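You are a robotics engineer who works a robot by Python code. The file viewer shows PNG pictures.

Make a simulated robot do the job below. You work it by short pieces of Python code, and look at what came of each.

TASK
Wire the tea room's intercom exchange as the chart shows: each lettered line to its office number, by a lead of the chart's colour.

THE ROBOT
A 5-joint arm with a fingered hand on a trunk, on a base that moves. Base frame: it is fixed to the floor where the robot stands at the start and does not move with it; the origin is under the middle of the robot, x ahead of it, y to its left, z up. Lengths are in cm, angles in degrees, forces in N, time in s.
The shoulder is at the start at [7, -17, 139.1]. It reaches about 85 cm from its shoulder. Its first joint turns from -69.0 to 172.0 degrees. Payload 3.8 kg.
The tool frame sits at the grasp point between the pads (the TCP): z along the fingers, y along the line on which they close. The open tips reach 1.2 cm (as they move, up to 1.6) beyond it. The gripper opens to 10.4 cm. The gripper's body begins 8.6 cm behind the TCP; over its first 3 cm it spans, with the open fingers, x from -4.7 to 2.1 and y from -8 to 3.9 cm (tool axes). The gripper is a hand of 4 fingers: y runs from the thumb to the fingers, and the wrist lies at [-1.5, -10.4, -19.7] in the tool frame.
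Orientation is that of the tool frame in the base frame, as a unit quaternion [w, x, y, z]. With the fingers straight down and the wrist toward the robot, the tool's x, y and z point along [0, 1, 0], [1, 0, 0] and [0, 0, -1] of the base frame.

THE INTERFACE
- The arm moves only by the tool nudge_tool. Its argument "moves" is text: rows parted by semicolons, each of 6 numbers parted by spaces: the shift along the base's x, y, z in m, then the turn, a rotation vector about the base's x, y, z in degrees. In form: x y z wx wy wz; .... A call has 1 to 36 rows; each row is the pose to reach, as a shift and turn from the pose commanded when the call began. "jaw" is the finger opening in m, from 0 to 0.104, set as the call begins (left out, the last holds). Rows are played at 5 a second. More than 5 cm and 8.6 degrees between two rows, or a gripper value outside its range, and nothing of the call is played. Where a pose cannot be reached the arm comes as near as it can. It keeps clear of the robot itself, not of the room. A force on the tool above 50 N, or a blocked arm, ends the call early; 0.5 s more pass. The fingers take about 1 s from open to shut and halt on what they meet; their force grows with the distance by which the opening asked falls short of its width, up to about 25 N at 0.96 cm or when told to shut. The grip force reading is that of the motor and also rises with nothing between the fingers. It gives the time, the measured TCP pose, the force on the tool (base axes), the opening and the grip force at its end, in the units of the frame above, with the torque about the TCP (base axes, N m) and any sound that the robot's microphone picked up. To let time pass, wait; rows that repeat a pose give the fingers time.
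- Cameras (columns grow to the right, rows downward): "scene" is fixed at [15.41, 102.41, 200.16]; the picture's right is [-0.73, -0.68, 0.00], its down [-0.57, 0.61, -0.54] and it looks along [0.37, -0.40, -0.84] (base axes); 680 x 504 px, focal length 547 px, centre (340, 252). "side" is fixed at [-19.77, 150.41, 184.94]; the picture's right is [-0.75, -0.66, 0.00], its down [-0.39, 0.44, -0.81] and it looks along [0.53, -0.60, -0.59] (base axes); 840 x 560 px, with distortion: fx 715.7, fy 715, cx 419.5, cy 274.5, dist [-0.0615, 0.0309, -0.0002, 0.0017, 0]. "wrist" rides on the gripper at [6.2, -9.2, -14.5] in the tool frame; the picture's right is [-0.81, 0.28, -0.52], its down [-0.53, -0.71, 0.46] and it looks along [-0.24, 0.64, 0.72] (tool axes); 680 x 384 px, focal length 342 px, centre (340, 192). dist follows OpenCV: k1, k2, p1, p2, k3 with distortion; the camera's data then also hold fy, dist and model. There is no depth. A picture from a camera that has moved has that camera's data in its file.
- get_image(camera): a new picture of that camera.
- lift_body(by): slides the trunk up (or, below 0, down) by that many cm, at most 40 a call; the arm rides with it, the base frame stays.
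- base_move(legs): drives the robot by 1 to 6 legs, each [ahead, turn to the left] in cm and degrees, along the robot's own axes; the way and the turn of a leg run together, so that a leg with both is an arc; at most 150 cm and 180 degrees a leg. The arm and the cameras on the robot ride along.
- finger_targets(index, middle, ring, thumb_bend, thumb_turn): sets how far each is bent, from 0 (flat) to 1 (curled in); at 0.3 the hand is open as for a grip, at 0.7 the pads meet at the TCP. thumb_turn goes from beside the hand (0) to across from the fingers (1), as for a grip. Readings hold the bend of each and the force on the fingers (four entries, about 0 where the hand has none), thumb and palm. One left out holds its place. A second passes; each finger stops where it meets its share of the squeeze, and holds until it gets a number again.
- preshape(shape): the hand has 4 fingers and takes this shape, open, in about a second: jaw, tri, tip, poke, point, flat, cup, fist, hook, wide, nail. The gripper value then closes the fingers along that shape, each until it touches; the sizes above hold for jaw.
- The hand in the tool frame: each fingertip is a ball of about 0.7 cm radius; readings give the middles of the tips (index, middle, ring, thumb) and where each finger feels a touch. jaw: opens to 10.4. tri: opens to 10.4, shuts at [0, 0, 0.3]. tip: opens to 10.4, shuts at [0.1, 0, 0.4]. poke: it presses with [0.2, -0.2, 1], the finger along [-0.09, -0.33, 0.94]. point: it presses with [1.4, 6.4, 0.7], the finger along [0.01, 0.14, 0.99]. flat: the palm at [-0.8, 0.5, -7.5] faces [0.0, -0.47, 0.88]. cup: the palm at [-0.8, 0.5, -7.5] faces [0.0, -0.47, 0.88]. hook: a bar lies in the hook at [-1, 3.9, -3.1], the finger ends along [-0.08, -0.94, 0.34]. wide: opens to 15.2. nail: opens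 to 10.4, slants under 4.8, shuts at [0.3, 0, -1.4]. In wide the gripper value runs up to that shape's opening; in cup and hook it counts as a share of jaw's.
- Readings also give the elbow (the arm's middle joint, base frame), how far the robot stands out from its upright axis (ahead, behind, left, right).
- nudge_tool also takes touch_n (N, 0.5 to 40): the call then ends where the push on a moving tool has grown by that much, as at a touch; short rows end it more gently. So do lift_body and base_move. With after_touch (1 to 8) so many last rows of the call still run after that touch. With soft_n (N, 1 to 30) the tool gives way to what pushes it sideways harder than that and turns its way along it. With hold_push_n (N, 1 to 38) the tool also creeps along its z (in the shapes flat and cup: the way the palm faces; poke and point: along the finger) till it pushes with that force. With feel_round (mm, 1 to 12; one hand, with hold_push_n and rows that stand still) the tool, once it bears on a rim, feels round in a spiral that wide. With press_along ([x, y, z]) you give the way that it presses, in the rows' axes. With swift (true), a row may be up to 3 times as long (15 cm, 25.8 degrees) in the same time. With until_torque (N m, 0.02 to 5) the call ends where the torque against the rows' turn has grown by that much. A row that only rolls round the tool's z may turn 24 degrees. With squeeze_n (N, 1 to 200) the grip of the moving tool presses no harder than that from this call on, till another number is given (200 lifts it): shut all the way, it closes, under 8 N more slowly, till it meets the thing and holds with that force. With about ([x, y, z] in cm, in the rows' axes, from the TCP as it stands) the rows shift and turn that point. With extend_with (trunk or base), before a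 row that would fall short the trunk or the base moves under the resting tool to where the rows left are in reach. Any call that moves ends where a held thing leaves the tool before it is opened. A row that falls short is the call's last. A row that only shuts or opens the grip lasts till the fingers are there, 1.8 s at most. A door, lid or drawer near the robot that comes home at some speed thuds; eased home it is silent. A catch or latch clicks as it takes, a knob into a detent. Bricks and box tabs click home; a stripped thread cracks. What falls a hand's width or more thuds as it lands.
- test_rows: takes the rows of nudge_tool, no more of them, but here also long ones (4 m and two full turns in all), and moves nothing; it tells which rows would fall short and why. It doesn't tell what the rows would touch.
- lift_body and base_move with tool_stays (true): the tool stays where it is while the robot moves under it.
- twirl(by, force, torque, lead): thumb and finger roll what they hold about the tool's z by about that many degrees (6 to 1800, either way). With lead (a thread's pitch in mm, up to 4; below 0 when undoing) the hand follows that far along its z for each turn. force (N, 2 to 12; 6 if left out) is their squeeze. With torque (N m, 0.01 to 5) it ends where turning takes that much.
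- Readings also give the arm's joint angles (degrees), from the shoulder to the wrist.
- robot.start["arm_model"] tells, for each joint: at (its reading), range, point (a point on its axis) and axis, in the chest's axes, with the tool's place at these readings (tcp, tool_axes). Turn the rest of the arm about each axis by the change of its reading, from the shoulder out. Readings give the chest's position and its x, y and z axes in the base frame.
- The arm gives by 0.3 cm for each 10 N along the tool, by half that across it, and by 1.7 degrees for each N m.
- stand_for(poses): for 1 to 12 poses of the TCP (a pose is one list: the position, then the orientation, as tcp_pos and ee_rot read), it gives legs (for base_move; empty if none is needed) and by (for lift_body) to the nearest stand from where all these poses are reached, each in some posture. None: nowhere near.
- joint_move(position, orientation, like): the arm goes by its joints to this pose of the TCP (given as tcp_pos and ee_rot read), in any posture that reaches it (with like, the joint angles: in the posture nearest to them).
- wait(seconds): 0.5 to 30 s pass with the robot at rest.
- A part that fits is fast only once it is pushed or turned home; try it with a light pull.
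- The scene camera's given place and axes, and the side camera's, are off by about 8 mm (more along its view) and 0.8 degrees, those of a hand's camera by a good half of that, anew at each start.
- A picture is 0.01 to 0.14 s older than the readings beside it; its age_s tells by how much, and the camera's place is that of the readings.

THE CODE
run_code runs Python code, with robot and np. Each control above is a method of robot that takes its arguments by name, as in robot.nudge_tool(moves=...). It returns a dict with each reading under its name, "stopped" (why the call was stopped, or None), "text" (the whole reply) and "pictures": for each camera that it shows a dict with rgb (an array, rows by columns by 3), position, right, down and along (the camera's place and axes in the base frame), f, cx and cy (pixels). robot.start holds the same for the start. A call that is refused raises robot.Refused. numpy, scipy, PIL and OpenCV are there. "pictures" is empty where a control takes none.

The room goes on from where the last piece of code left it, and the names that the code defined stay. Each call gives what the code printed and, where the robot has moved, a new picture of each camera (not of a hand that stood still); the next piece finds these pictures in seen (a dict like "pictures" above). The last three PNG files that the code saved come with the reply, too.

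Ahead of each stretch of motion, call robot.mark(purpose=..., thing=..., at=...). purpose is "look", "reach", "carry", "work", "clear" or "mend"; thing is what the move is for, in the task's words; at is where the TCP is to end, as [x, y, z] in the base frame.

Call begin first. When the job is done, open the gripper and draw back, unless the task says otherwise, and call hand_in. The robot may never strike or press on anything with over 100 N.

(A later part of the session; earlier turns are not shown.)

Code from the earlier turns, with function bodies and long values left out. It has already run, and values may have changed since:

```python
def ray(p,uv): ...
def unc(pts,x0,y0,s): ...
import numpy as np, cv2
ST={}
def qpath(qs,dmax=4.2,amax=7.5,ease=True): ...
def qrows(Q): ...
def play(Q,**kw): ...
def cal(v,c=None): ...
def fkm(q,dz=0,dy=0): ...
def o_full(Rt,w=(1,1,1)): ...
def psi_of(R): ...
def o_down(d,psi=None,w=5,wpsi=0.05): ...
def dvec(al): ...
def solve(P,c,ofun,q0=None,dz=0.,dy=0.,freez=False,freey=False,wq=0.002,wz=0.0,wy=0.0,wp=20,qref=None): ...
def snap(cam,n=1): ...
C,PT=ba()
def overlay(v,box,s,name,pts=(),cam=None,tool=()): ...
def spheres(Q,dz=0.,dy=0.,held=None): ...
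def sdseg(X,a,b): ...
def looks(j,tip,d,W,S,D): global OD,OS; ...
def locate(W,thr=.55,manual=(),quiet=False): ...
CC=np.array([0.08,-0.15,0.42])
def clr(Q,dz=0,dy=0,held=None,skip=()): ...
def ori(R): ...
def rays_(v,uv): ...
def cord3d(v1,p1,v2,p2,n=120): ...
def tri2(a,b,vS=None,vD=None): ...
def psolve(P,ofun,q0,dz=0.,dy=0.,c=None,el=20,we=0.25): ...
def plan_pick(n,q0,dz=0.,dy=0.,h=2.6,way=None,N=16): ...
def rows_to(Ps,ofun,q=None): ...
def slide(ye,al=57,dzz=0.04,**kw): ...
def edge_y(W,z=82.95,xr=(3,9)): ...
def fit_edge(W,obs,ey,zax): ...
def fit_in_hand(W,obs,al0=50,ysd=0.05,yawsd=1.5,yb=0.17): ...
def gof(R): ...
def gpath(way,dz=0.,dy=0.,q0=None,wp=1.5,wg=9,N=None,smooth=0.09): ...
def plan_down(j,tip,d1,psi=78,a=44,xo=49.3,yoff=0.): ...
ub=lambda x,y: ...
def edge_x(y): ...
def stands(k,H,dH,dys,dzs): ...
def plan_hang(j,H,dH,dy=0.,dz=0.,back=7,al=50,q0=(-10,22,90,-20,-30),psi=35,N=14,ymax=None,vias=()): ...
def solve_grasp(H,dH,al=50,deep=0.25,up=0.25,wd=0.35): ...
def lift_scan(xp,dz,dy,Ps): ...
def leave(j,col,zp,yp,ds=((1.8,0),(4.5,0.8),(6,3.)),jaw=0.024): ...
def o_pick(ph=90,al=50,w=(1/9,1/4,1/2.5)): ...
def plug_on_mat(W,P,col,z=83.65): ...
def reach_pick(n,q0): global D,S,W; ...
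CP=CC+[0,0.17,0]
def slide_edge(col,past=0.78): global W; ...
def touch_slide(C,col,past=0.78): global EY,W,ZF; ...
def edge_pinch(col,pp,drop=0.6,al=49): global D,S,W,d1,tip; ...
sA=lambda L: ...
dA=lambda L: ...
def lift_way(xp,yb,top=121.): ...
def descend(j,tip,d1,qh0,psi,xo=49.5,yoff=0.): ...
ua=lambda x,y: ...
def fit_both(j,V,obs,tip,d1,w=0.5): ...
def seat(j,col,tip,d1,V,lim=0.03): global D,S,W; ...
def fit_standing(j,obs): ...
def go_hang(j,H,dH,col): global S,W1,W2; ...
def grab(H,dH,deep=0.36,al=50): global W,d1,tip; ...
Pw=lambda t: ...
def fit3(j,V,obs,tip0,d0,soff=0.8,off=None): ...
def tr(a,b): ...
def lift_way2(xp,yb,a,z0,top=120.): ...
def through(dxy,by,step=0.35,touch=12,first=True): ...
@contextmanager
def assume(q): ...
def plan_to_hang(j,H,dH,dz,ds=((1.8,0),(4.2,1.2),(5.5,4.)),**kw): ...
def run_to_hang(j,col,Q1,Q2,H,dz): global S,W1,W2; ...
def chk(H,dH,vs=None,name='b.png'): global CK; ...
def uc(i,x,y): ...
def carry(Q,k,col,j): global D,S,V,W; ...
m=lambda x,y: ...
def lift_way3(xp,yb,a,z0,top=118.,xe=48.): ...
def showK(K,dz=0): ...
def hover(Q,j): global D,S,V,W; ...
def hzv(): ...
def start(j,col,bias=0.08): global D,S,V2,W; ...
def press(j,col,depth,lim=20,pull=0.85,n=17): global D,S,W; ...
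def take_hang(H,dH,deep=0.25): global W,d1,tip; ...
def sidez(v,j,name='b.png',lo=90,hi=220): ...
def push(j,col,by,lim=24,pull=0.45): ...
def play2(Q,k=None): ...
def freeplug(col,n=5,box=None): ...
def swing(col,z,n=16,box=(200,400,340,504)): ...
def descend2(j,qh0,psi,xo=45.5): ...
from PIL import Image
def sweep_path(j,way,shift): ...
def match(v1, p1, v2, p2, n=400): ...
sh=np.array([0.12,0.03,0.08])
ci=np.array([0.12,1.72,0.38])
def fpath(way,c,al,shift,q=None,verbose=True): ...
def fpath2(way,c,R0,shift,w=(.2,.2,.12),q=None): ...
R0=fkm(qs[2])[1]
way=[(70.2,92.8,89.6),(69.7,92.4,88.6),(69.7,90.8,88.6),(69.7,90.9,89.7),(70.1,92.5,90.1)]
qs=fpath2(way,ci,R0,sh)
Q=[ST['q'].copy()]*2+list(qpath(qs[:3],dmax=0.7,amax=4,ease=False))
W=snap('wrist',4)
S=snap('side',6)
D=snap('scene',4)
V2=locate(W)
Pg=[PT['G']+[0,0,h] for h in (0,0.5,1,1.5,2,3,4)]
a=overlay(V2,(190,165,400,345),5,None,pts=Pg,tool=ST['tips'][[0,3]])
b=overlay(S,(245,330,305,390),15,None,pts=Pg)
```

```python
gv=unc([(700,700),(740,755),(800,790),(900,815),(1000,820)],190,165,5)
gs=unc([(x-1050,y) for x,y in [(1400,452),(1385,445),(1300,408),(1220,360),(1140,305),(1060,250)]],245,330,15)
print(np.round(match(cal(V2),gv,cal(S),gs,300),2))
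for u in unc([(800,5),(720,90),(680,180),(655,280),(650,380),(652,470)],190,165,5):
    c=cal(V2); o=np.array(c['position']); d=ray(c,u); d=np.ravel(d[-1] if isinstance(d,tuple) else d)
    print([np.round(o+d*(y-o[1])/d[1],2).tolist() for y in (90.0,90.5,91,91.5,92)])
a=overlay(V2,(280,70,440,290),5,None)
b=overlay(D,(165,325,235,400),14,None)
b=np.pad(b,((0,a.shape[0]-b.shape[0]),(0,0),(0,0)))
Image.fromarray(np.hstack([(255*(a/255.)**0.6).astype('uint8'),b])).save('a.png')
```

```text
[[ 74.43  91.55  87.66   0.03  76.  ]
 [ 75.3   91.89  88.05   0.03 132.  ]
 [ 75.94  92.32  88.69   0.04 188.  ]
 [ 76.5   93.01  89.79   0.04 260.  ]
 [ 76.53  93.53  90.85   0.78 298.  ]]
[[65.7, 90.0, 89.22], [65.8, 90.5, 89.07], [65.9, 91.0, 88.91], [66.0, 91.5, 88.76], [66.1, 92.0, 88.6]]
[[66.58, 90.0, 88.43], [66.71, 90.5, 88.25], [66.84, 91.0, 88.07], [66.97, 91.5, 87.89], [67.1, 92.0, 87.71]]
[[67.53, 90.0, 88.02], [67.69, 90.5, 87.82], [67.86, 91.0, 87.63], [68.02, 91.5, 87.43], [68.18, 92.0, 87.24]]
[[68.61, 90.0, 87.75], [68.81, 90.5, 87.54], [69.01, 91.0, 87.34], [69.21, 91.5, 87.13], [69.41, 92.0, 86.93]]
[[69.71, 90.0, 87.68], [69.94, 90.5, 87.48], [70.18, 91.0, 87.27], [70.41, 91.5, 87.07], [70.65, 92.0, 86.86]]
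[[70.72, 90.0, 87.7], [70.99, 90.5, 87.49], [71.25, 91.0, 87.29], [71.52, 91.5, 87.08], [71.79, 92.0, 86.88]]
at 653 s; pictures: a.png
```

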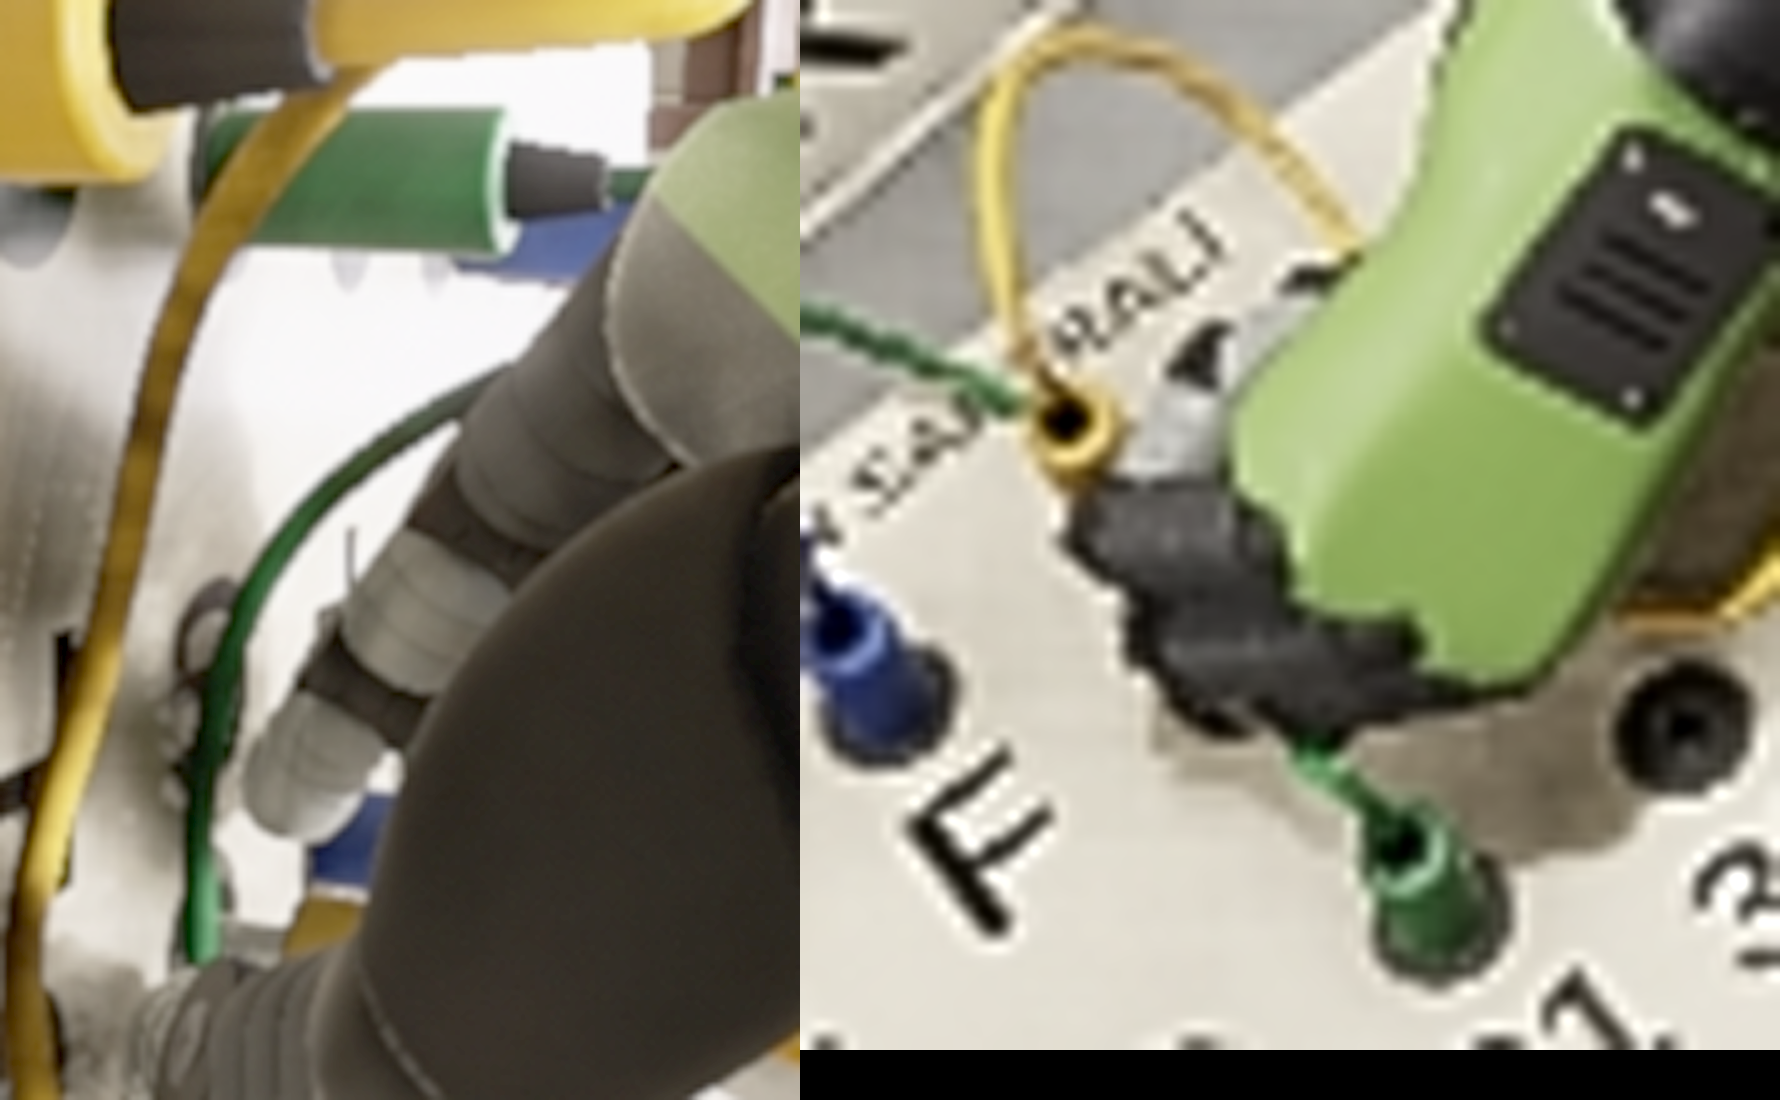

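```python
ci=np.array([0.02,1.7,0.42])
def plugclr(q,j,depth):
    X,rr,p,R=spheres(np.array([q]),0,0,None)
    top=2.85-depth+3
    Db=sdseg(X,PT[j]+[0,0,2.85-depth+.5],PT[j]+[0,0,top-.5])-.72-rr
    Dr=sdseg(X,PT[j]+[0,0,top],PT[j]+[0,0,top+1])-.4-rr
    Dm=np.minimum(Db,Dr)[0]
    return [(int(i),round(float(Dm[i]),1)) for i in np.argsort(Dm)[:3]]
for al in (34,30,26):
    qa=fpath([(69.5,92.35,88.35)],ci,al,sh,q=np.array([-43,105,77,14,60.]))[-1]
    print(plugclr(qa,'G',1.65))
    qs=fpath2([(69.5,90.8,88.35),(69.5,90.8,89.7),(69.9,92.5,90.1)],ci,fkm(qa)[1],sh,q=qa,w=(.25,.25,.12))
    print([plugclr(q,'G',1.65) for q in qs[1:]])
    X,rr,p,R=spheres(np.array(qs[:2]),0,0,None); print(np.round(X[:,[2,3,7,8,9]],1).tolist())
```

```text
(69.5, 92.35, 88.35) [-41.7 102.4  78.8  10.   55.1] psi 36 0.003 thumb [71.5 89.6 88.5] {'panel': (2.0, 0, 4), 'soft': (-0.7, 0, 2)}
[(1, 0.5), (8, 0.8), (0, 0.9)]
(69.5, 90.8, 88.35) [-40.5  99.5  73.2  23.6  48.6] psi 47 al 32 roll 2 err [ 0.  0. -0.] thumb [71.9 88.3 88.4] {'panel': (1.9, 0, 4), 'soft': (-0.2, 0, 0)}
(69.5, 90.8, 89.7) [-40.  100.3  70.   30.3  47.5] psi 52 al 32 roll 2 err [ 0.  0. -0.] thumb [72.  88.5 89.7] {'panel': (3.2, 0, 4), 'soft': (-0.5, 0, 0)}
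(69.9, 92.5, 90.1) [-40.4 102.6  73.7  20.3  52.6] psi 43 al 33 roll 1 err [ 0.  0. -0.] thumb [72.1 89.9 90.2] {'panel': (3.7, 0, 4), 'soft': (0.4, 0, 0)}
[[(0, 0.7), (8, 0.8), (9, 1.2)], [(0, 0.7), (1, 1.6), (8, 1.6)], [(1, 0.2), (0, 0.6), (7, 1.3)]]
[[[67.4, 92.5, 90.2], [65.7, 91.5, 92.5], [68.7, 91.7, 91.8], [69.7, 91.9, 93.3], [69.1, 93.2, 93.3]], [[67.5, 90.7, 90.3], [66.1, 89.5, 92.6], [69.0, 90.1, 91.8], [70.0, 90.5, 93.2], [69.1, 91.6, 93.3]]]
(69.5, 92.35, 88.35) [-43.9 105.1  76.9  12.5  61.8] psi 34 0.0 thumb [71.4 89.5 88.5] {'panel': (2.1, 0, 4), 'soft': (-0.6, 0, 2)}
[(1, 0.6), (8, 0.6), (0, 0.9)]
(69.5, 90.8, 88.35) [-42.4 102.   72.4  23.9  55.4] psi 44 al 28 roll 1 err [ 0.  0. -0.] thumb [71.7 88.2 88.4] {'panel': (2.0, 0, 4), 'soft': (-0.2, 0, 0)}
(69.5, 90.8, 89.7) [-41.8 102.5  69.3  30.5  54.1] psi 49 al 28 roll 2 err [ 0.  0. -0.] thumb [71.9 88.3 89.7] {'panel': (3.3, 0, 4), 'soft': (-0.5, 0, 0)}
(69.9, 92.5, 90.1) [-42.5 105.1  72.3  21.5  59.4] psi 40 al 29 roll 1 err [ 0.  0. -0.] thumb [72.  89.8 90.2] {'panel': (3.8, 0, 4), 'soft': (0.4, 0, 0)}
[[(8, 0.5), (0, 0.7), (9, 1.0)], [(0, 0.7), (8, 1.4), (7, 1.5)], [(1, 0.3), (0, 0.6), (7, 1.2)]]
[[[67.5, 92.6, 90.3], [65.9, 91.8, 92.7], [68.9, 91.9, 91.8], [70.0, 92.1, 93.2], [69.4, 93.4, 93.3]], [[67.6, 90.9, 90.3], [66.2, 89.8, 92.8], [69.1, 90.3, 91.9], [70.2, 90.6, 93.2], [69.4, 91.8, 93.3]]]
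(69.5, 92.35, 88.35) [-45.9 107.4  74.9  14.9  68.5] psi 31 0.005 thumb [71.2 89.4 88.5] {'panel': (2.2, 0, 4), 'soft': (-0.4, 0, 2)}
[(8, 0.4), (1, 0.7), (0, 0.9)]
(69.5, 90.8, 88.35) [-44.3 104.2  71.4  24.6  62.3] psi 40 al 24 roll 1 err [ 0.  0. -0.] thumb [71.6 88.1 88.4] {'panel': (2.1, 0, 4), 'soft': (-0.2, 0, 0)}
(69.5, 90.8, 89.7) [-43.6 104.6  68.4  30.9  60.9] psi 45 al 24 roll 2 err [ 0.  0. -0.] thumb [71.7 88.2 89.7] {'panel': (3.4, 0, 4), 'soft': (-0.5, 0, 0)}
(69.9, 92.5, 90.1) [-44.5 107.3  70.8  22.9  66.3] psi 37 al 25 roll 1 err [ 0.  0. -0.] thumb [71.8 89.7 90.2] {'panel': (3.9, 0, 4), 'soft': (0.4, 0, 0)}
[[(8, 0.2), (0, 0.7), (9, 0.7)], [(0, 0.6), (8, 1.2), (7, 1.3)], [(1, 0.4), (0, 0.6), (7, 1.1)]]
[[[67.7, 92.8, 90.4], [66.2, 92.2, 92.9], [69.1, 92.0, 91.9], [70.3, 92.3, 93.2], [69.7, 93.6, 93.2]], [[67.7, 91.1, 90.4], [66.4, 90.3, 93.0], [69.3, 90.4, 91.9], [70.4, 90.8, 93.2], [69.8, 92.1, 93.2]]]
at 653 s; pictures: none, as the robot has not moved
```

```python
qa=fpath([(69.45,92.4,88.4)],ci,27,sh,q=np.array([-43,105,77,14,60.]))[-1]
Ra=fkm(qa)[1]
from scipy.spatial.transform import Rotation as Rot, Slerp
sl=Slerp([0,1],Rot.from_matrix([ST['R'],Ra]))
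P0=ST['p']+ST['R']@ci+sh
qs=[ST['q'].copy()]
for f in (0.2,0.4,0.6,0.8):
    qi=ST['q']+(qa-ST['q'])*f
    q,_,_,c=solve(P0+(np.array([69.45,92.4,88.4])-P0)*min(1,2*f)-sh,ci,o_full(sl(f).as_matrix(),(.2,.2,.15)),q0=qi,qref=qi,wq=0.05); qs.append(q)
qs.append(qa)
for q in qs:
    p,R=fkm(q); print(np.round(q,1),np.round(p+R@ci+sh,2),'psi %.0f'%psi_of(R),plugclr(q,'G',1.65),clr([q]))
print(robot.test_rows(moves=qrows(qs[1:]))['text'][:60])
```

```text
(69.45, 92.4, 88.4) [-45.4 106.9  75.4  14.3  66.9] psi 32 0.003 thumb [71.2 89.5 88.5] {'panel': (2.2, 0, 4), 'soft': (-0.4, 0, 2)}
[-34.1  92.3  90.1 -12.   38.7] [69.6  92.22 88.07] psi 31 [(0, 0.8), (1, 0.9), (8, 1.5)] {'panel': (1.4, 0, 2), '31': (0.5, 0, 3), 'soft': (-0.3, 0, 2)}
[-36.   95.   90.3 -13.1  44.5] [69.54 92.3  88.2 ] psi 29 [(1, 0.9), (0, 0.9), (8, 1.5)] {'panel': (1.6, 0, 4), '31': (0.5, 0, 3), 'soft': (-0.4, 0, 2)}
[-37.8  97.5  81.6   5.6  49. ] [69.48 92.37 88.33] psi 39 [(1, 0.6), (8, 0.9), (0, 0.9)] {'panel': (1.7, 0, 4), '31': (1.3, 0, 3), 'soft': (-0.8, 0, 2)}
[-40.2 100.7  80.    8.   55. ] [69.45 92.4  88.4 ] psi 37 [(1, 0.5), (8, 0.8), (0, 1.0)] {'panel': (1.9, 0, 4), 'soft': (-0.7, 0, 2)}
[-42.8 103.9  77.9  11.   61.1] [69.45 92.4  88.4 ] psi 35 [(1, 0.6), (8, 0.7), (0, 1.0)] {'panel': (2.1, 0, 4), 'soft': (-0.5, 0, 2)}
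[-45.4 106.9  75.4  14.3  66.9] [69.45 92.4  88.4 ] psi 32 [(8, 0.6), (1, 0.6), (0, 1.0)] {'panel': (2.2, 0, 4), 'soft': (-0.4, 0, 2)}
every row is in reach
fingertips at the last pose, as now be
at 653 s; pictures: scene, wrist, side
```

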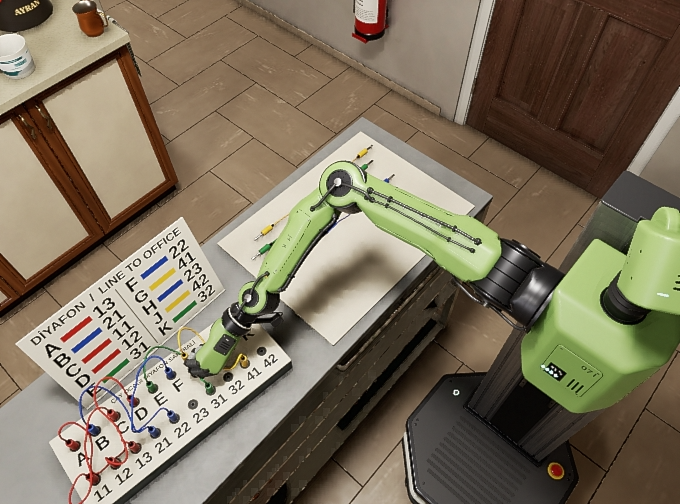

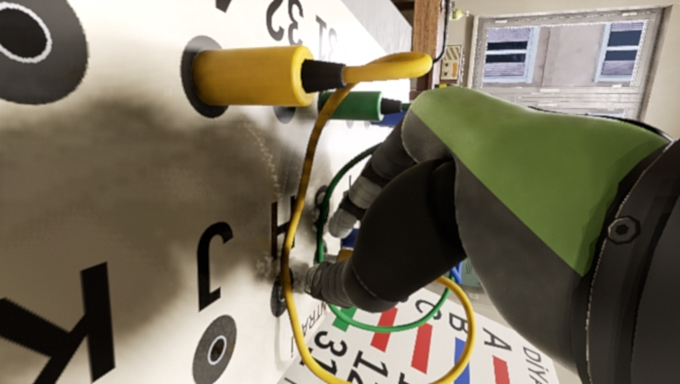

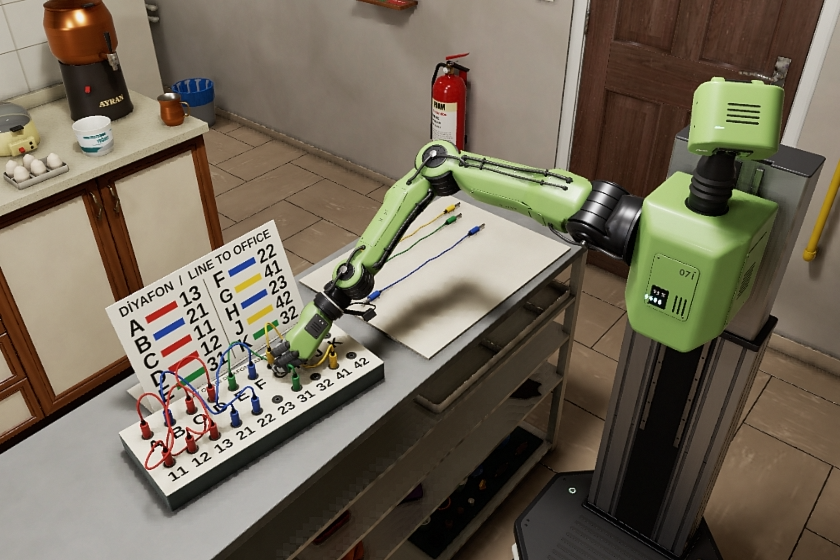

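```python
def about(qa,P1,c,shift,n=6):
    q0=ST['q'].copy(); P0=ST['p']+ST['R']@c+shift; qs=[]
    for i in range(1,n+1):
        f=i/n; qi=q0+(qa-q0)*f
        q,_,_,cst=solve(P0+(np.array(P1)-P0)*min(1,1.5*f)-shift,c,o_full(fkm(qi)[1],(.1,.1,.1)),q0=qi,qref=qi,wq=0.3); qs.append(q)
    return qs
qs=about(qa,(69.45,92.4,88.4),ci,sh)
ok=True
for q in qs:
    p,R=fkm(q); pc=plugclr(q,'G',1.65); c_=clr([q]); print(np.round(q,1),np.round(p+R@ci+sh,2),'psi %.0f'%psi_of(R),pc,c_)
    ok&=pc[0][1]>0.3 and c_['panel'][0]>1.3 and c_.get('31',(9,))[0]>0.4 and (p+R@ci+sh)[2]>88.05
if ok:
    r=play(qs,touch_n=4)
    W=snap('wrist',4);S=snap('side',6);D=snap('scene',4)
    V2=locate(W)
    print('index',ST['p']+ST['R']@ST['tips'][0]+sh)
    a=overlay(V2,(220,135,430,315),5,None,pts=Pg,tool=ST['tips'][[0,3]])
    b=overlay(S,(245,330,305,390),15,None,pts=Pg)
    Image.fromarray(np.hstack([(255*(a/255.)**0.7).astype('uint8'),b[:, :850]])).save('a.png')
```

```text
[-35.5  94.3  89.6 -11.4  43.1] [69.57 92.3  88.13] psi 31 [(1, 0.8), (0, 0.9), (8, 1.4)] {'panel': (1.5, 0, 4), '31': (0.5, 0, 3), 'soft': (-0.4, 0, 2)}
[-36.3  95.5  83.1   2.5  48.8] [69.53 92.36 88.21] psi 38 [(1, 0.7), (8, 0.8), (0, 0.9)] {'panel': (1.5, 0, 4), '31': (1.3, 0, 3), 'soft': (-0.7, 0, 2)}
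[-38.   97.9  81.8   4.8  53.1] [69.49 92.38 88.3 ] psi 38 [(1, 0.7), (8, 0.7), (0, 0.9)] {'panel': (1.6, 0, 4), '31': (1.5, 0, 3), 'soft': (-0.7, 0, 2)}
[-40.3 100.8  80.    7.7  57.6] [69.45 92.41 88.39] psi 37 [(1, 0.6), (8, 0.7), (0, 1.0)] {'panel': (1.9, 0, 4), 'soft': (-0.6, 0, 2)}
[-42.9 103.9  77.9  10.9  62.2] [69.45 92.4  88.4 ] psi 35 [(8, 0.6), (1, 0.6), (0, 1.0)] {'panel': (2.1, 0, 4), 'soft': (-0.5, 0, 2)}
[-45.4 106.9  75.4  14.3  66.9] [69.45 92.4  88.4 ] psi 32 [(8, 0.6), (1, 0.6), (0, 1.0)] {'panel': (2.2, 0, 4), 'soft': (-0.4, 0, 2)}
t655.0 p[70.06 90.77 88.6 ] q[-45.3 106.8  75.6  14.1  66.5] b[10.94 39.86 90.8 ] z119.08 F[-0.6  0.5 -0.8] w1.92 g0.0 
   > joints allow a turn about the tool's z of: [10.0, 0.0]
J 0.68 [-0.19 -0.03]; 
shift [ 0.17  0.01  0.03 -0.01 -0.01  0.03] res [0. 0.]
index [69.48 92.34 88.3 ]
at 655 s; pictures: scene, wrist, side, a.png
```

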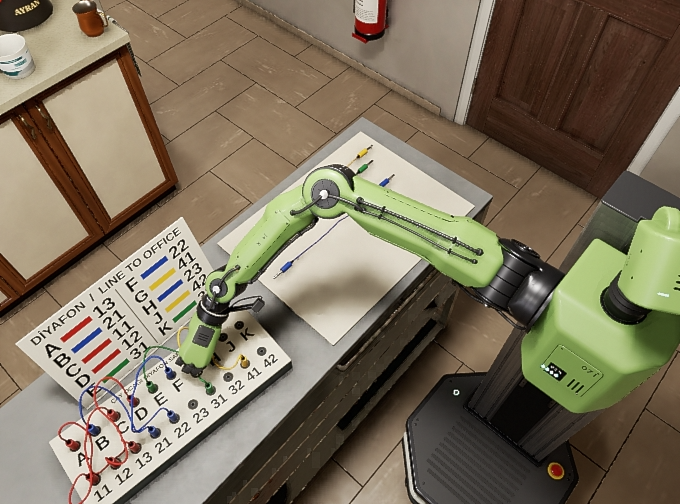

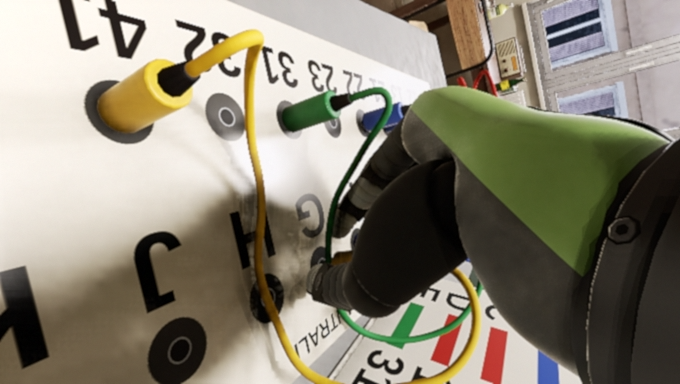

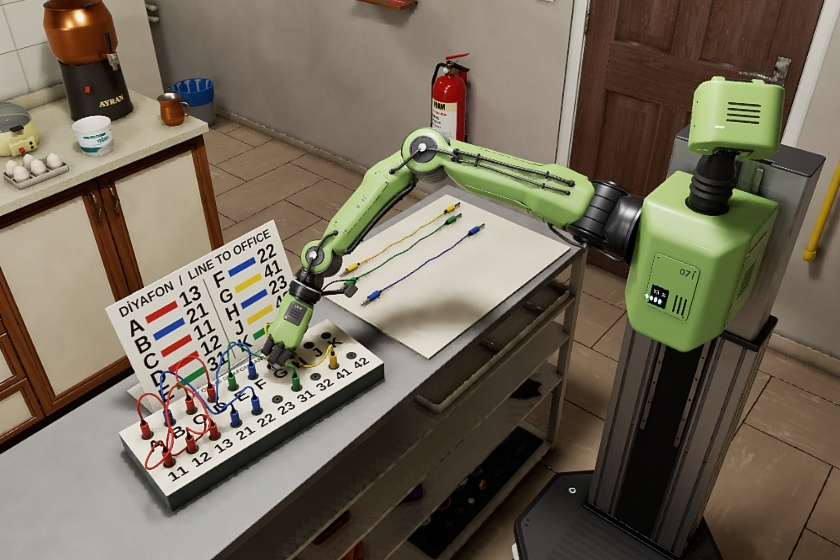

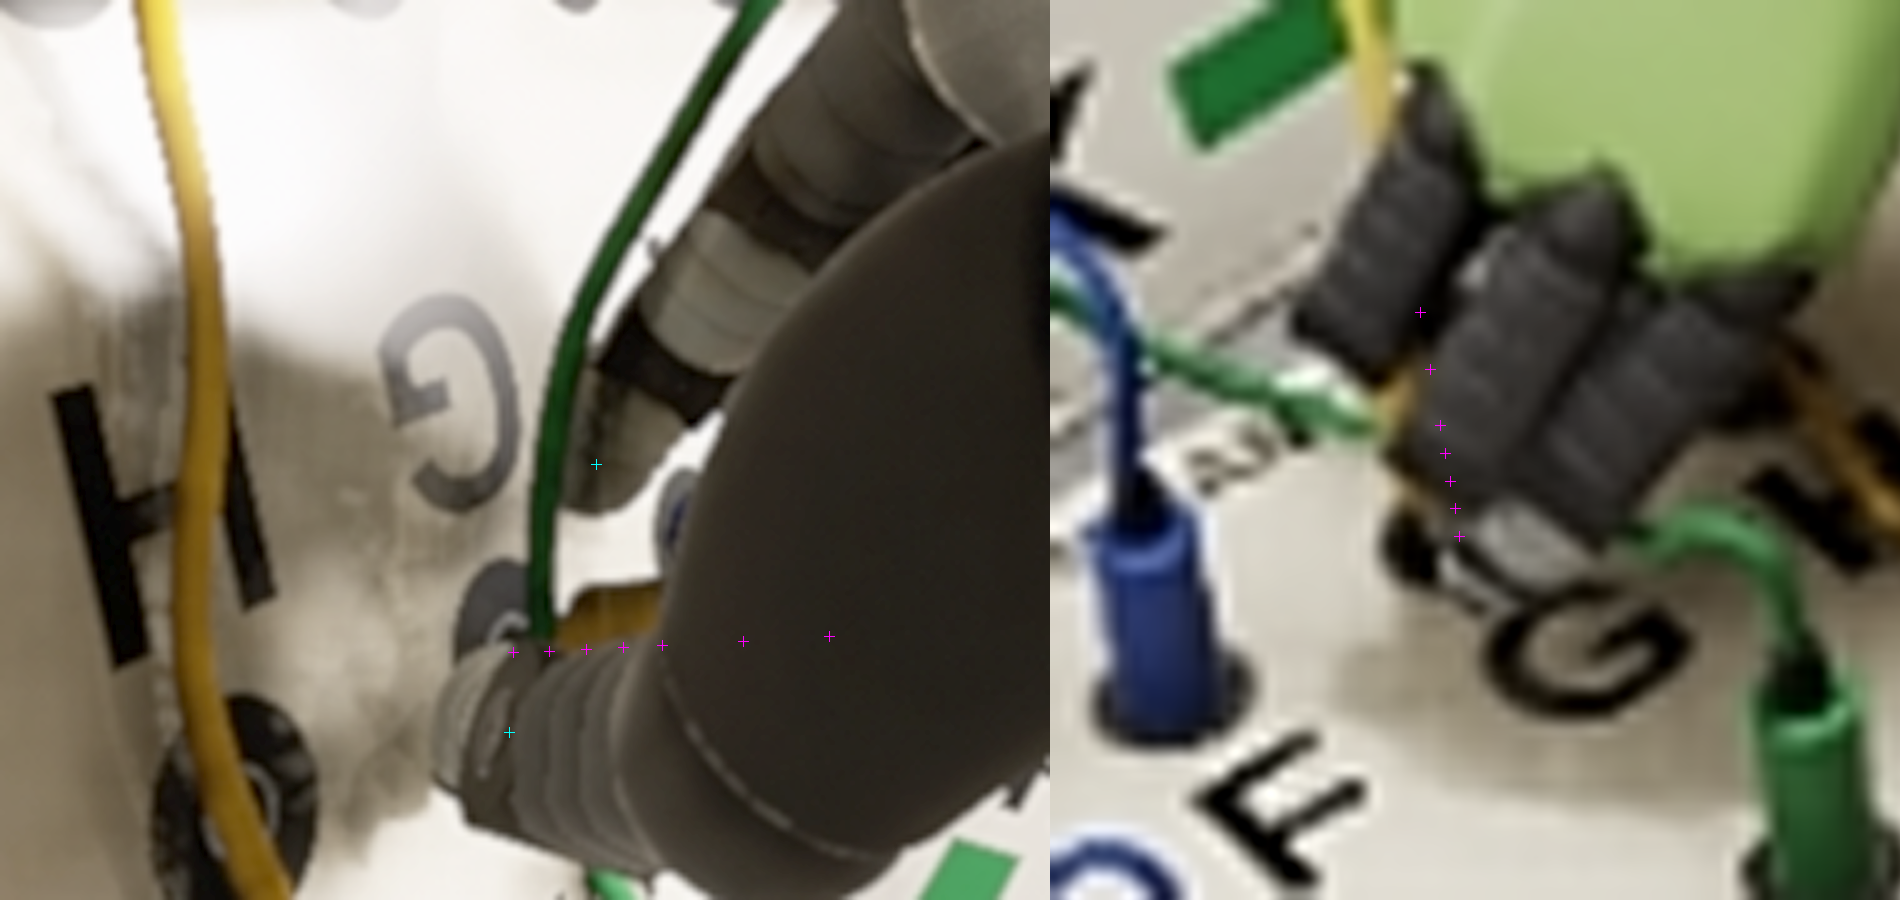

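```python
sh=np.array([0.15,0.0,0.05])
qs=fpath2([(69.5,91.6,88.3),(69.5,90.7,88.35),(69.5,90.7,89.7)],ci,ST['R'],sh,w=(.15,.15,.3))
pcs=[plugclr(q,'G',1.65) for q in qs[1:]]; print(pcs)
if min(p[0][1] for p in pcs)>0.2:
    r=play(qpath(qs,dmax=0.6,amax=4,ease=False),touch_n=4)
    W=snap('wrist',4);S=snap('side',6);D=snap('scene',4)
    V2=locate(W)
    print('index',ST['p']+ST['R']@ST['tips'][0]+sh)
    a=overlay(V2,(220,135,430,315),5,None,pts=Pg,tool=ST['tips'][[0,3]])
    b=overlay(S,(245,330,305,390),15,None,pts=Pg)
    Image.fromarray(np.hstack([(255*(a/255.)**0.7).astype('uint8'),b[:, :850]])).save('a.png')
```

```text
(69.5, 91.6, 88.3) [-43.9 104.5  74.1  18.2  65.9] psi 37 al 25 roll 2 err [ 0.  0. -0.] thumb [71.3 88.7 88.3] {'panel': (2.0, 0, 4), 'soft': (-0.8, 0, 2)}
(69.5, 90.7, 88.35) [-43.3 103.1  71.6  24.   66.7] psi 43 al 22 roll 4 err [ 0.  0. -0.] thumb [71.4 87.8 88.2] {'panel': (2.0, 0, 4), 'soft': (-0.2, 0, 0)}
(69.5, 90.7, 89.7) [-43.  103.9  68.4  30.   69.4] psi 48 al 19 roll 5 err [ 0.  0. -0.] thumb [71.4 87.8 89.5] {'panel': (3.3, 0, 4), 'soft': (-0.4, 0, 0)}
[[(8, 0.1), (0, 0.7), (7, 0.9)], [(8, 0.1), (9, 0.4), (0, 0.7)], [(0, 0.7), (8, 1.0), (7, 1.1)]]
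at 655 s; pictures: none, as the robot has not moved
```

```python
qs=fpath2([(69.5,91.6,88.3),(69.5,90.7,88.35),(69.5,90.7,89.7)],ci,ST['R'],sh,w=(.25,.25,.15))
pcs=[plugclr(q,'G',1.65) for q in qs[1:]]; print(pcs)
def lookG():
    global W,S,D,V2
    W=snap('wrist',4);S=snap('side',6);D=snap('scene',4)
    V2=locate(W)
    print('index',ST['p']+ST['R']@ST['tips'][0]+sh)
    a=overlay(V2,(220,135,430,315),5,None,pts=Pg,tool=ST['tips'][[0,3]])
    b=overlay(S,(245,330,305,390),15,None,pts=Pg)
    Image.fromarray(np.hstack([(255*(a/255.)**0.7).astype('uint8'),b[:, :850]])).save('a.png')
if min(p[0][1] for p in pcs)>0.2:
    r=play(qpath(qs,dmax=0.6,amax=4,ease=False),touch_n=4)
    lookG()
```

```text
(69.5, 91.6, 88.3) [-44.2 104.9  73.9  18.8  63.6] psi 37 al 26 roll 1 err [ 0.  0. -0.] thumb [71.4 88.8 88.4] {'panel': (2.1, 0, 4), 'soft': (-0.9, 0, 2)}
(69.5, 90.7, 88.35) [-43.6 103.4  71.5  24.8  60.9] psi 42 al 25 roll 2 err [ 0.  0. -0.] thumb [71.6 88.  88.4] {'panel': (2.1, 0, 4), 'soft': (-0.2, 0, 0)}
(69.5, 90.7, 89.7) [-42.9 104.   68.5  31.1  60.3] psi 47 al 24 roll 3 err [ 0.  0. -0.] thumb [71.7 88.1 89.7] {'panel': (3.4, 0, 4), 'soft': (-0.4, 0, 0)}
[[(8, 0.2), (0, 0.7), (7, 1.0)], [(8, 0.3), (0, 0.7), (9, 0.7)], [(0, 0.7), (8, 1.2), (7, 1.3)]]
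at 655 s; pictures: none, as the robot has not moved
```

```python
qs=fpath2([(69.35,91.6,88.3),(69.4,90.7,88.35),(69.45,90.7,89.7)],ci,ST['R'],sh,w=(.25,.25,.15))
pcs=[plugclr(q,'G',1.65) for q in qs[1:]]; print(pcs)
r=play(qpath(qs,dmax=0.6,amax=4,ease=False),touch_n=4)
lookG()
```

```text
(69.35, 91.6, 88.3) [-44.1 104.9  74.   18.9  63.5] psi 37 al 26 roll 1 err [ 0.  0. -0.] thumb [71.3 88.8 88.4] {'panel': (2.1, 0, 4), 'soft': (-0.9, 0, 2)}
(69.4, 90.7, 88.35) [-43.5 103.4  71.6  24.9  60.8] psi 42 al 25 roll 2 err [ 0.  0. -0.] thumb [71.5 88.  88.4] {'panel': (2.1, 0, 4), 'soft': (-0.2, 0, 0)}
(69.45, 90.7, 89.7) [-42.9 104.   68.5  31.1  60.3] psi 47 al 24 roll 3 err [ 0.  0. -0.] thumb [71.7 88.1 89.7] {'panel': (3.4, 0, 4), 'soft': (-0.4, 0, 0)}
[[(8, 0.3), (0, 0.9), (7, 1.2)], [(8, 0.4), (9, 0.8), (0, 0.8)], [(0, 0.7), (8, 1.3), (7, 1.4)]]
t656.7 p[70.48 89.52 90.18] q[-42.9 104.1  68.2  31.7  60.6] b[10.94 39.86 90.8 ] z118.94 F[ 0.3 -0.7  0.6] w1.92 g0.0 
   > joints allow a turn about the tool's z of: [0.0, 0.0]
J 0.78 [-0.04  0.05]; K 0.69 [-0.04  0.04]; 32 0.56 [-0.02  0.05]; 42 0.63 [-0.01  0.03]; 
shift [ 0.04 -0.04  0.   -0.1   0.05  0.  ] res [-0.2  0.2  0.1  0.2 -0.4 -0.2  0.2 -0.2]
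index [69.66 90.93 89.92]
at 657 s; pictures: scene, wrist, side, a.png
```

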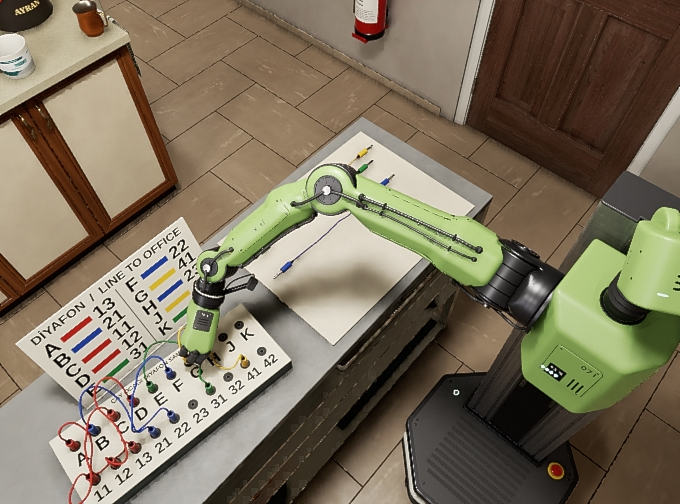

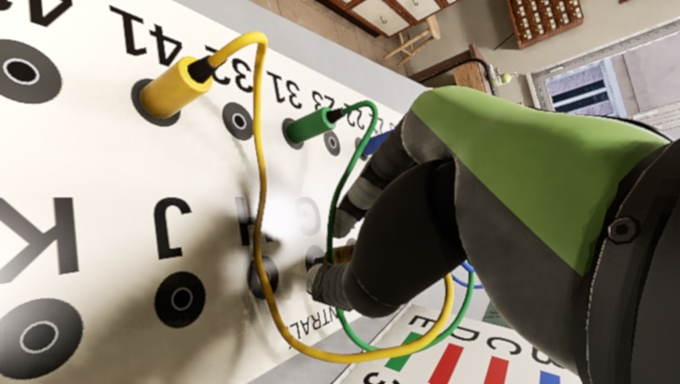

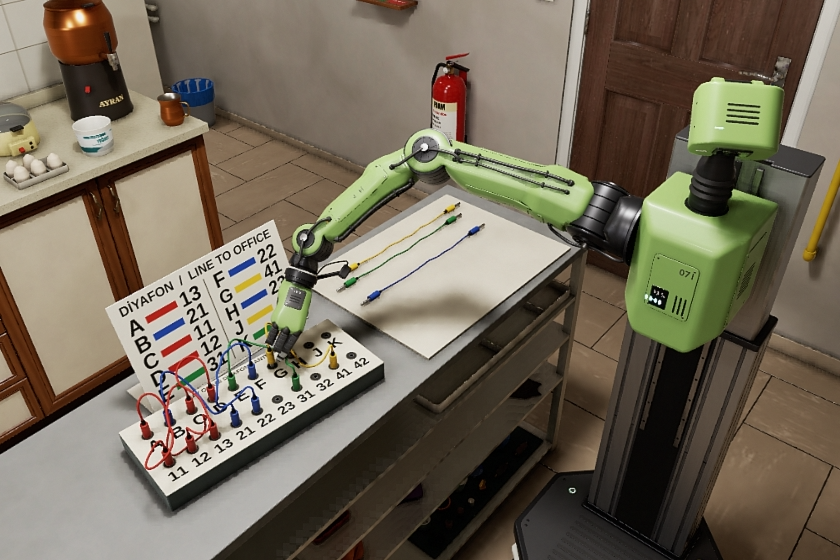

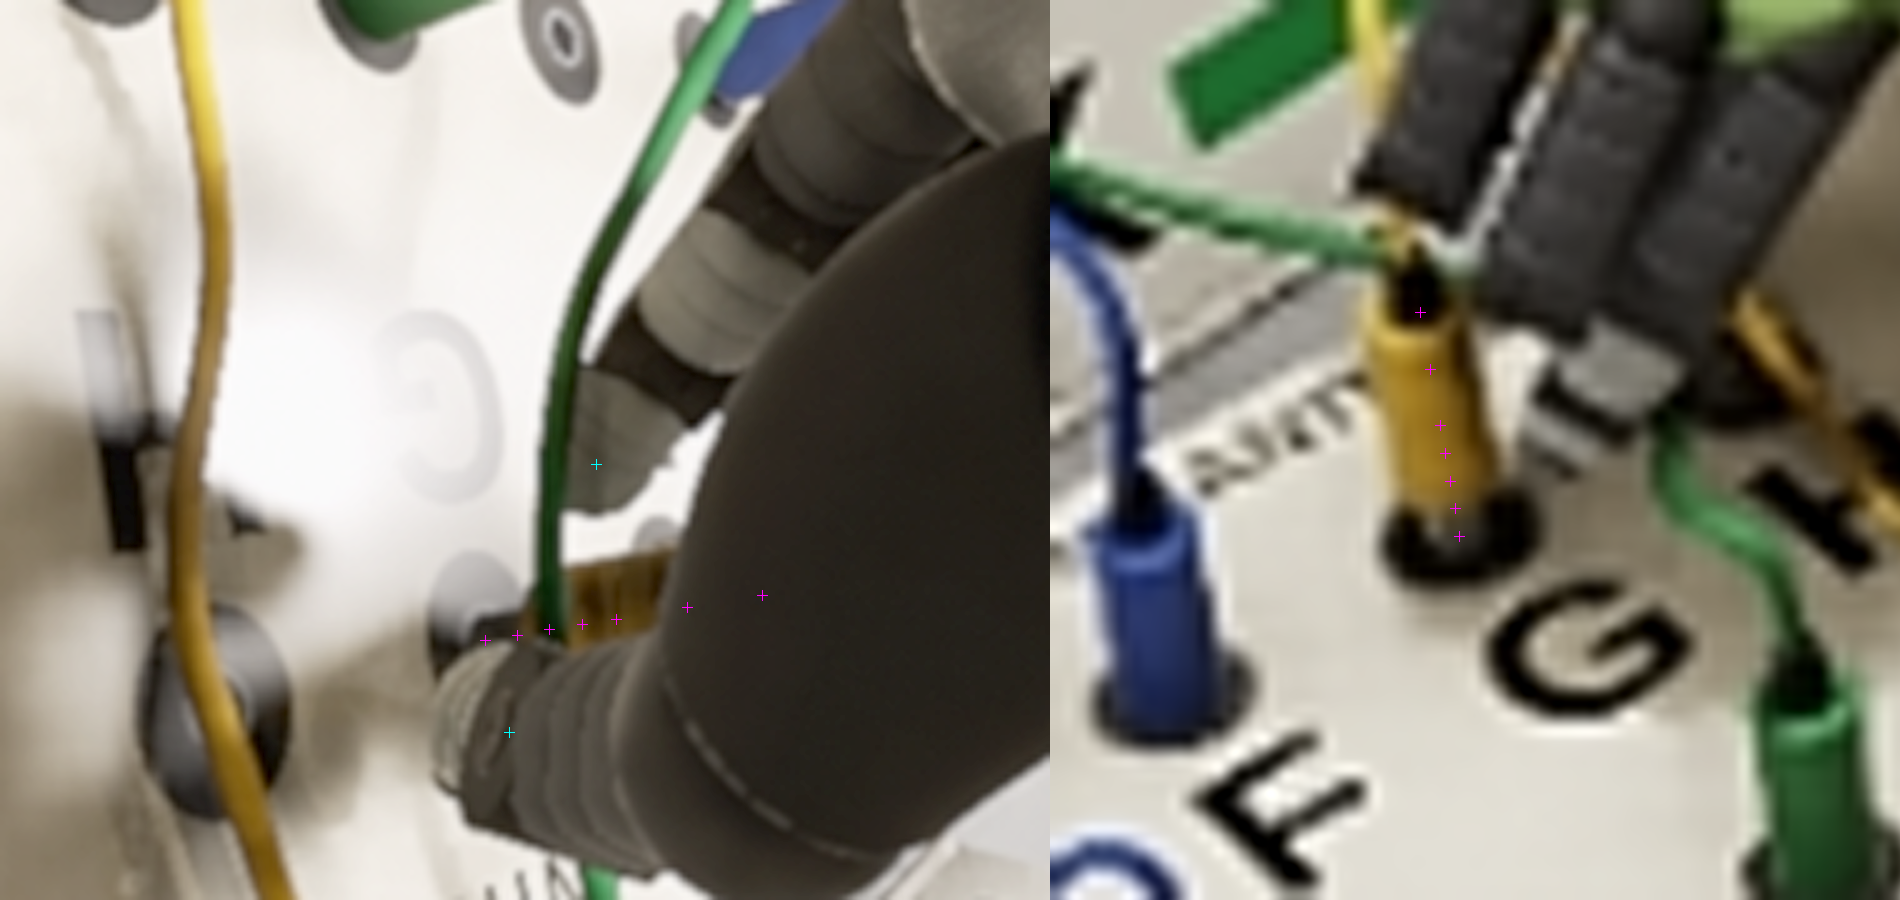

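```python
sh=np.array([0.08,0.0,0.02])
d=dvec(50)
qg,_,_,c=solve(PT['G']-sh+[0,0,3.35],CC,o_down(d,None,2),q0=(-30,88,75,25,18))
psg=psi_of(fkm(qg)[1]); hz=np.array([np.cos(np.radians(psg)),np.sin(np.radians(psg)),0])
qg,_,_,c=solve(PT['G']-sh+[0,0,3.35]+0.12*hz,CC,o_down(d,None,2),q0=qg)
print(np.round(qg,1),c,psi_of(fkm(qg)[1]),clr([qg]),clr([qg],-1.4))
q0=ST['q'].copy(); P0=ST['p']+ST['R']@CC+sh; P1=fkm(qg)[0]+fkm(qg)[1]@CC+sh
qs=[]
for f,g,up in ((0.15,0.2,0.3),(0.32,0.4,0.55),(0.5,0.55,0.6),(0.68,0.7,0.5),(0.85,0.87,0.25),(1,1,0)):
    qi=q0+(qg-q0)*f
    q,_,_,cst=solve(P0+(P1-P0)*g+[0,0,up]-sh,CC,o_full(fkm(qi)[1],(.1,.1,.1)),q0=qi,qref=qi,wq=0.3); qs.append(q)
    p,R=fkm(q); print(np.round(q,1),'idx',np.round(p+R@ci+sh,1),'th',np.round(p+R@[0,-1.75,0.38]+sh,1),'psi %.0f'%psi_of(R),plugclr(q,'G',1.65))
print(robot.test_rows(moves=qrows(qs))['text'][:30])
```

```text
[-31.   91.1  74.2  23.7  23.3] 3.784722821243095e-06 55.47416477344973 {'panel': (3.8, 0, 2), 'soft': (0.5, 0, 2)} {'panel': (2.4, 0, 2), 'soft': (-0.6, 0, 2)}
[-40.7 102.3  69.   31.   55.1] idx [69.6 91.3 90.4] th [72.  88.8 90.2] psi 51 [(0, 0.4), (1, 1.3), (7, 1.4)]
[-38.4 100.1  69.8  30.3  48.9] idx [69.7 91.6 90.8] th [72.2 89.3 90.6] psi 53 [(0, 0.4), (1, 0.9), (7, 1.7)]
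[-36.2  97.8  70.7  29.5  42.4] idx [69.8 91.8 90.9] th [72.4 89.6 90.7] psi 55 [(0, 0.4), (1, 0.6), (7, 1.8)]
[-34.3  95.6  71.7  28.2  35.7] idx [69.9 92.1 90.9] th [72.6 90.  90.8] psi 56 [(1, 0.4), (0, 0.4), (7, 1.8)]
[-32.6  93.3  73.   25.8  29.1] idx [70.  92.4 90.7] th [72.7 90.4 90.7] psi 56 [(1, 0.2), (0, 0.5), (7, 1.7)]
[-31.   91.1  74.2  23.7  23.3] idx [70.  92.6 90.5] th [72.9 90.7 90.6] psi 55 [(1, 0.1), (0, 0.6), (7, 1.6)]
every row is in reach
fingerti
at 657 s; pictures: scene, wrist, side
```

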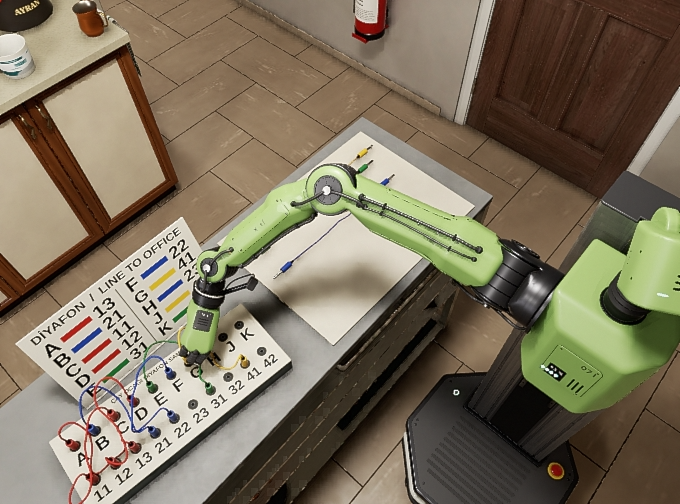

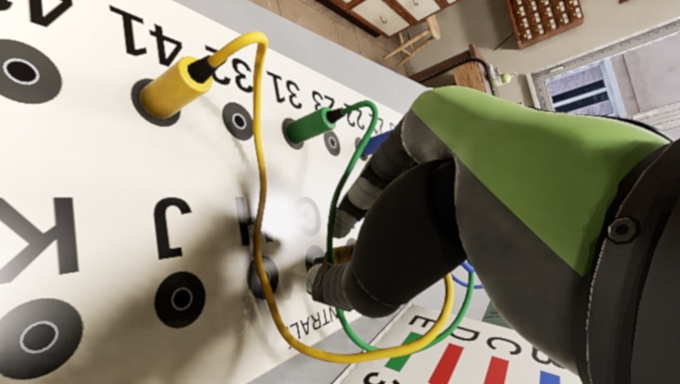

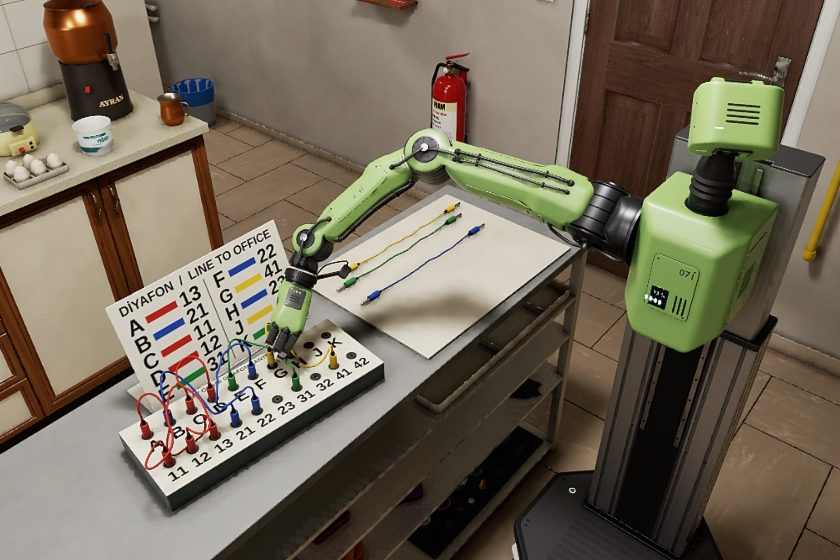

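```python
robot.mark(purpose='reach',thing='yellow plug standing in G',at=[float(v) for v in fkm(qg)[0]])
r=play(qs,touch_n=4)
W=snap('wrist',4);S=snap('side',6);D=snap('scene',4)
V2=locate(W); d1=dvec(50); tip=CP+5.0*d1
looks('G',tip,d1,V2,S,D)
```

```text
t658.5 p[71.07 91.33 90.58] q[-30.9  90.9  74.2  23.6  22.9] b[10.94 39.86 90.8 ] z118.94 F[0.8 0.3 0.2] w1.92 g0.0 
   > joints allow a turn about the tool's z of: [0.0, 0.0]
32 0.65 [-0.09 -0.06]; 
shift [ 0.09  0.05  0.    0.   -0.01 -0.  ] res [0. 0.]
at 659 s; pictures: scene, wrist, side, a.png
```

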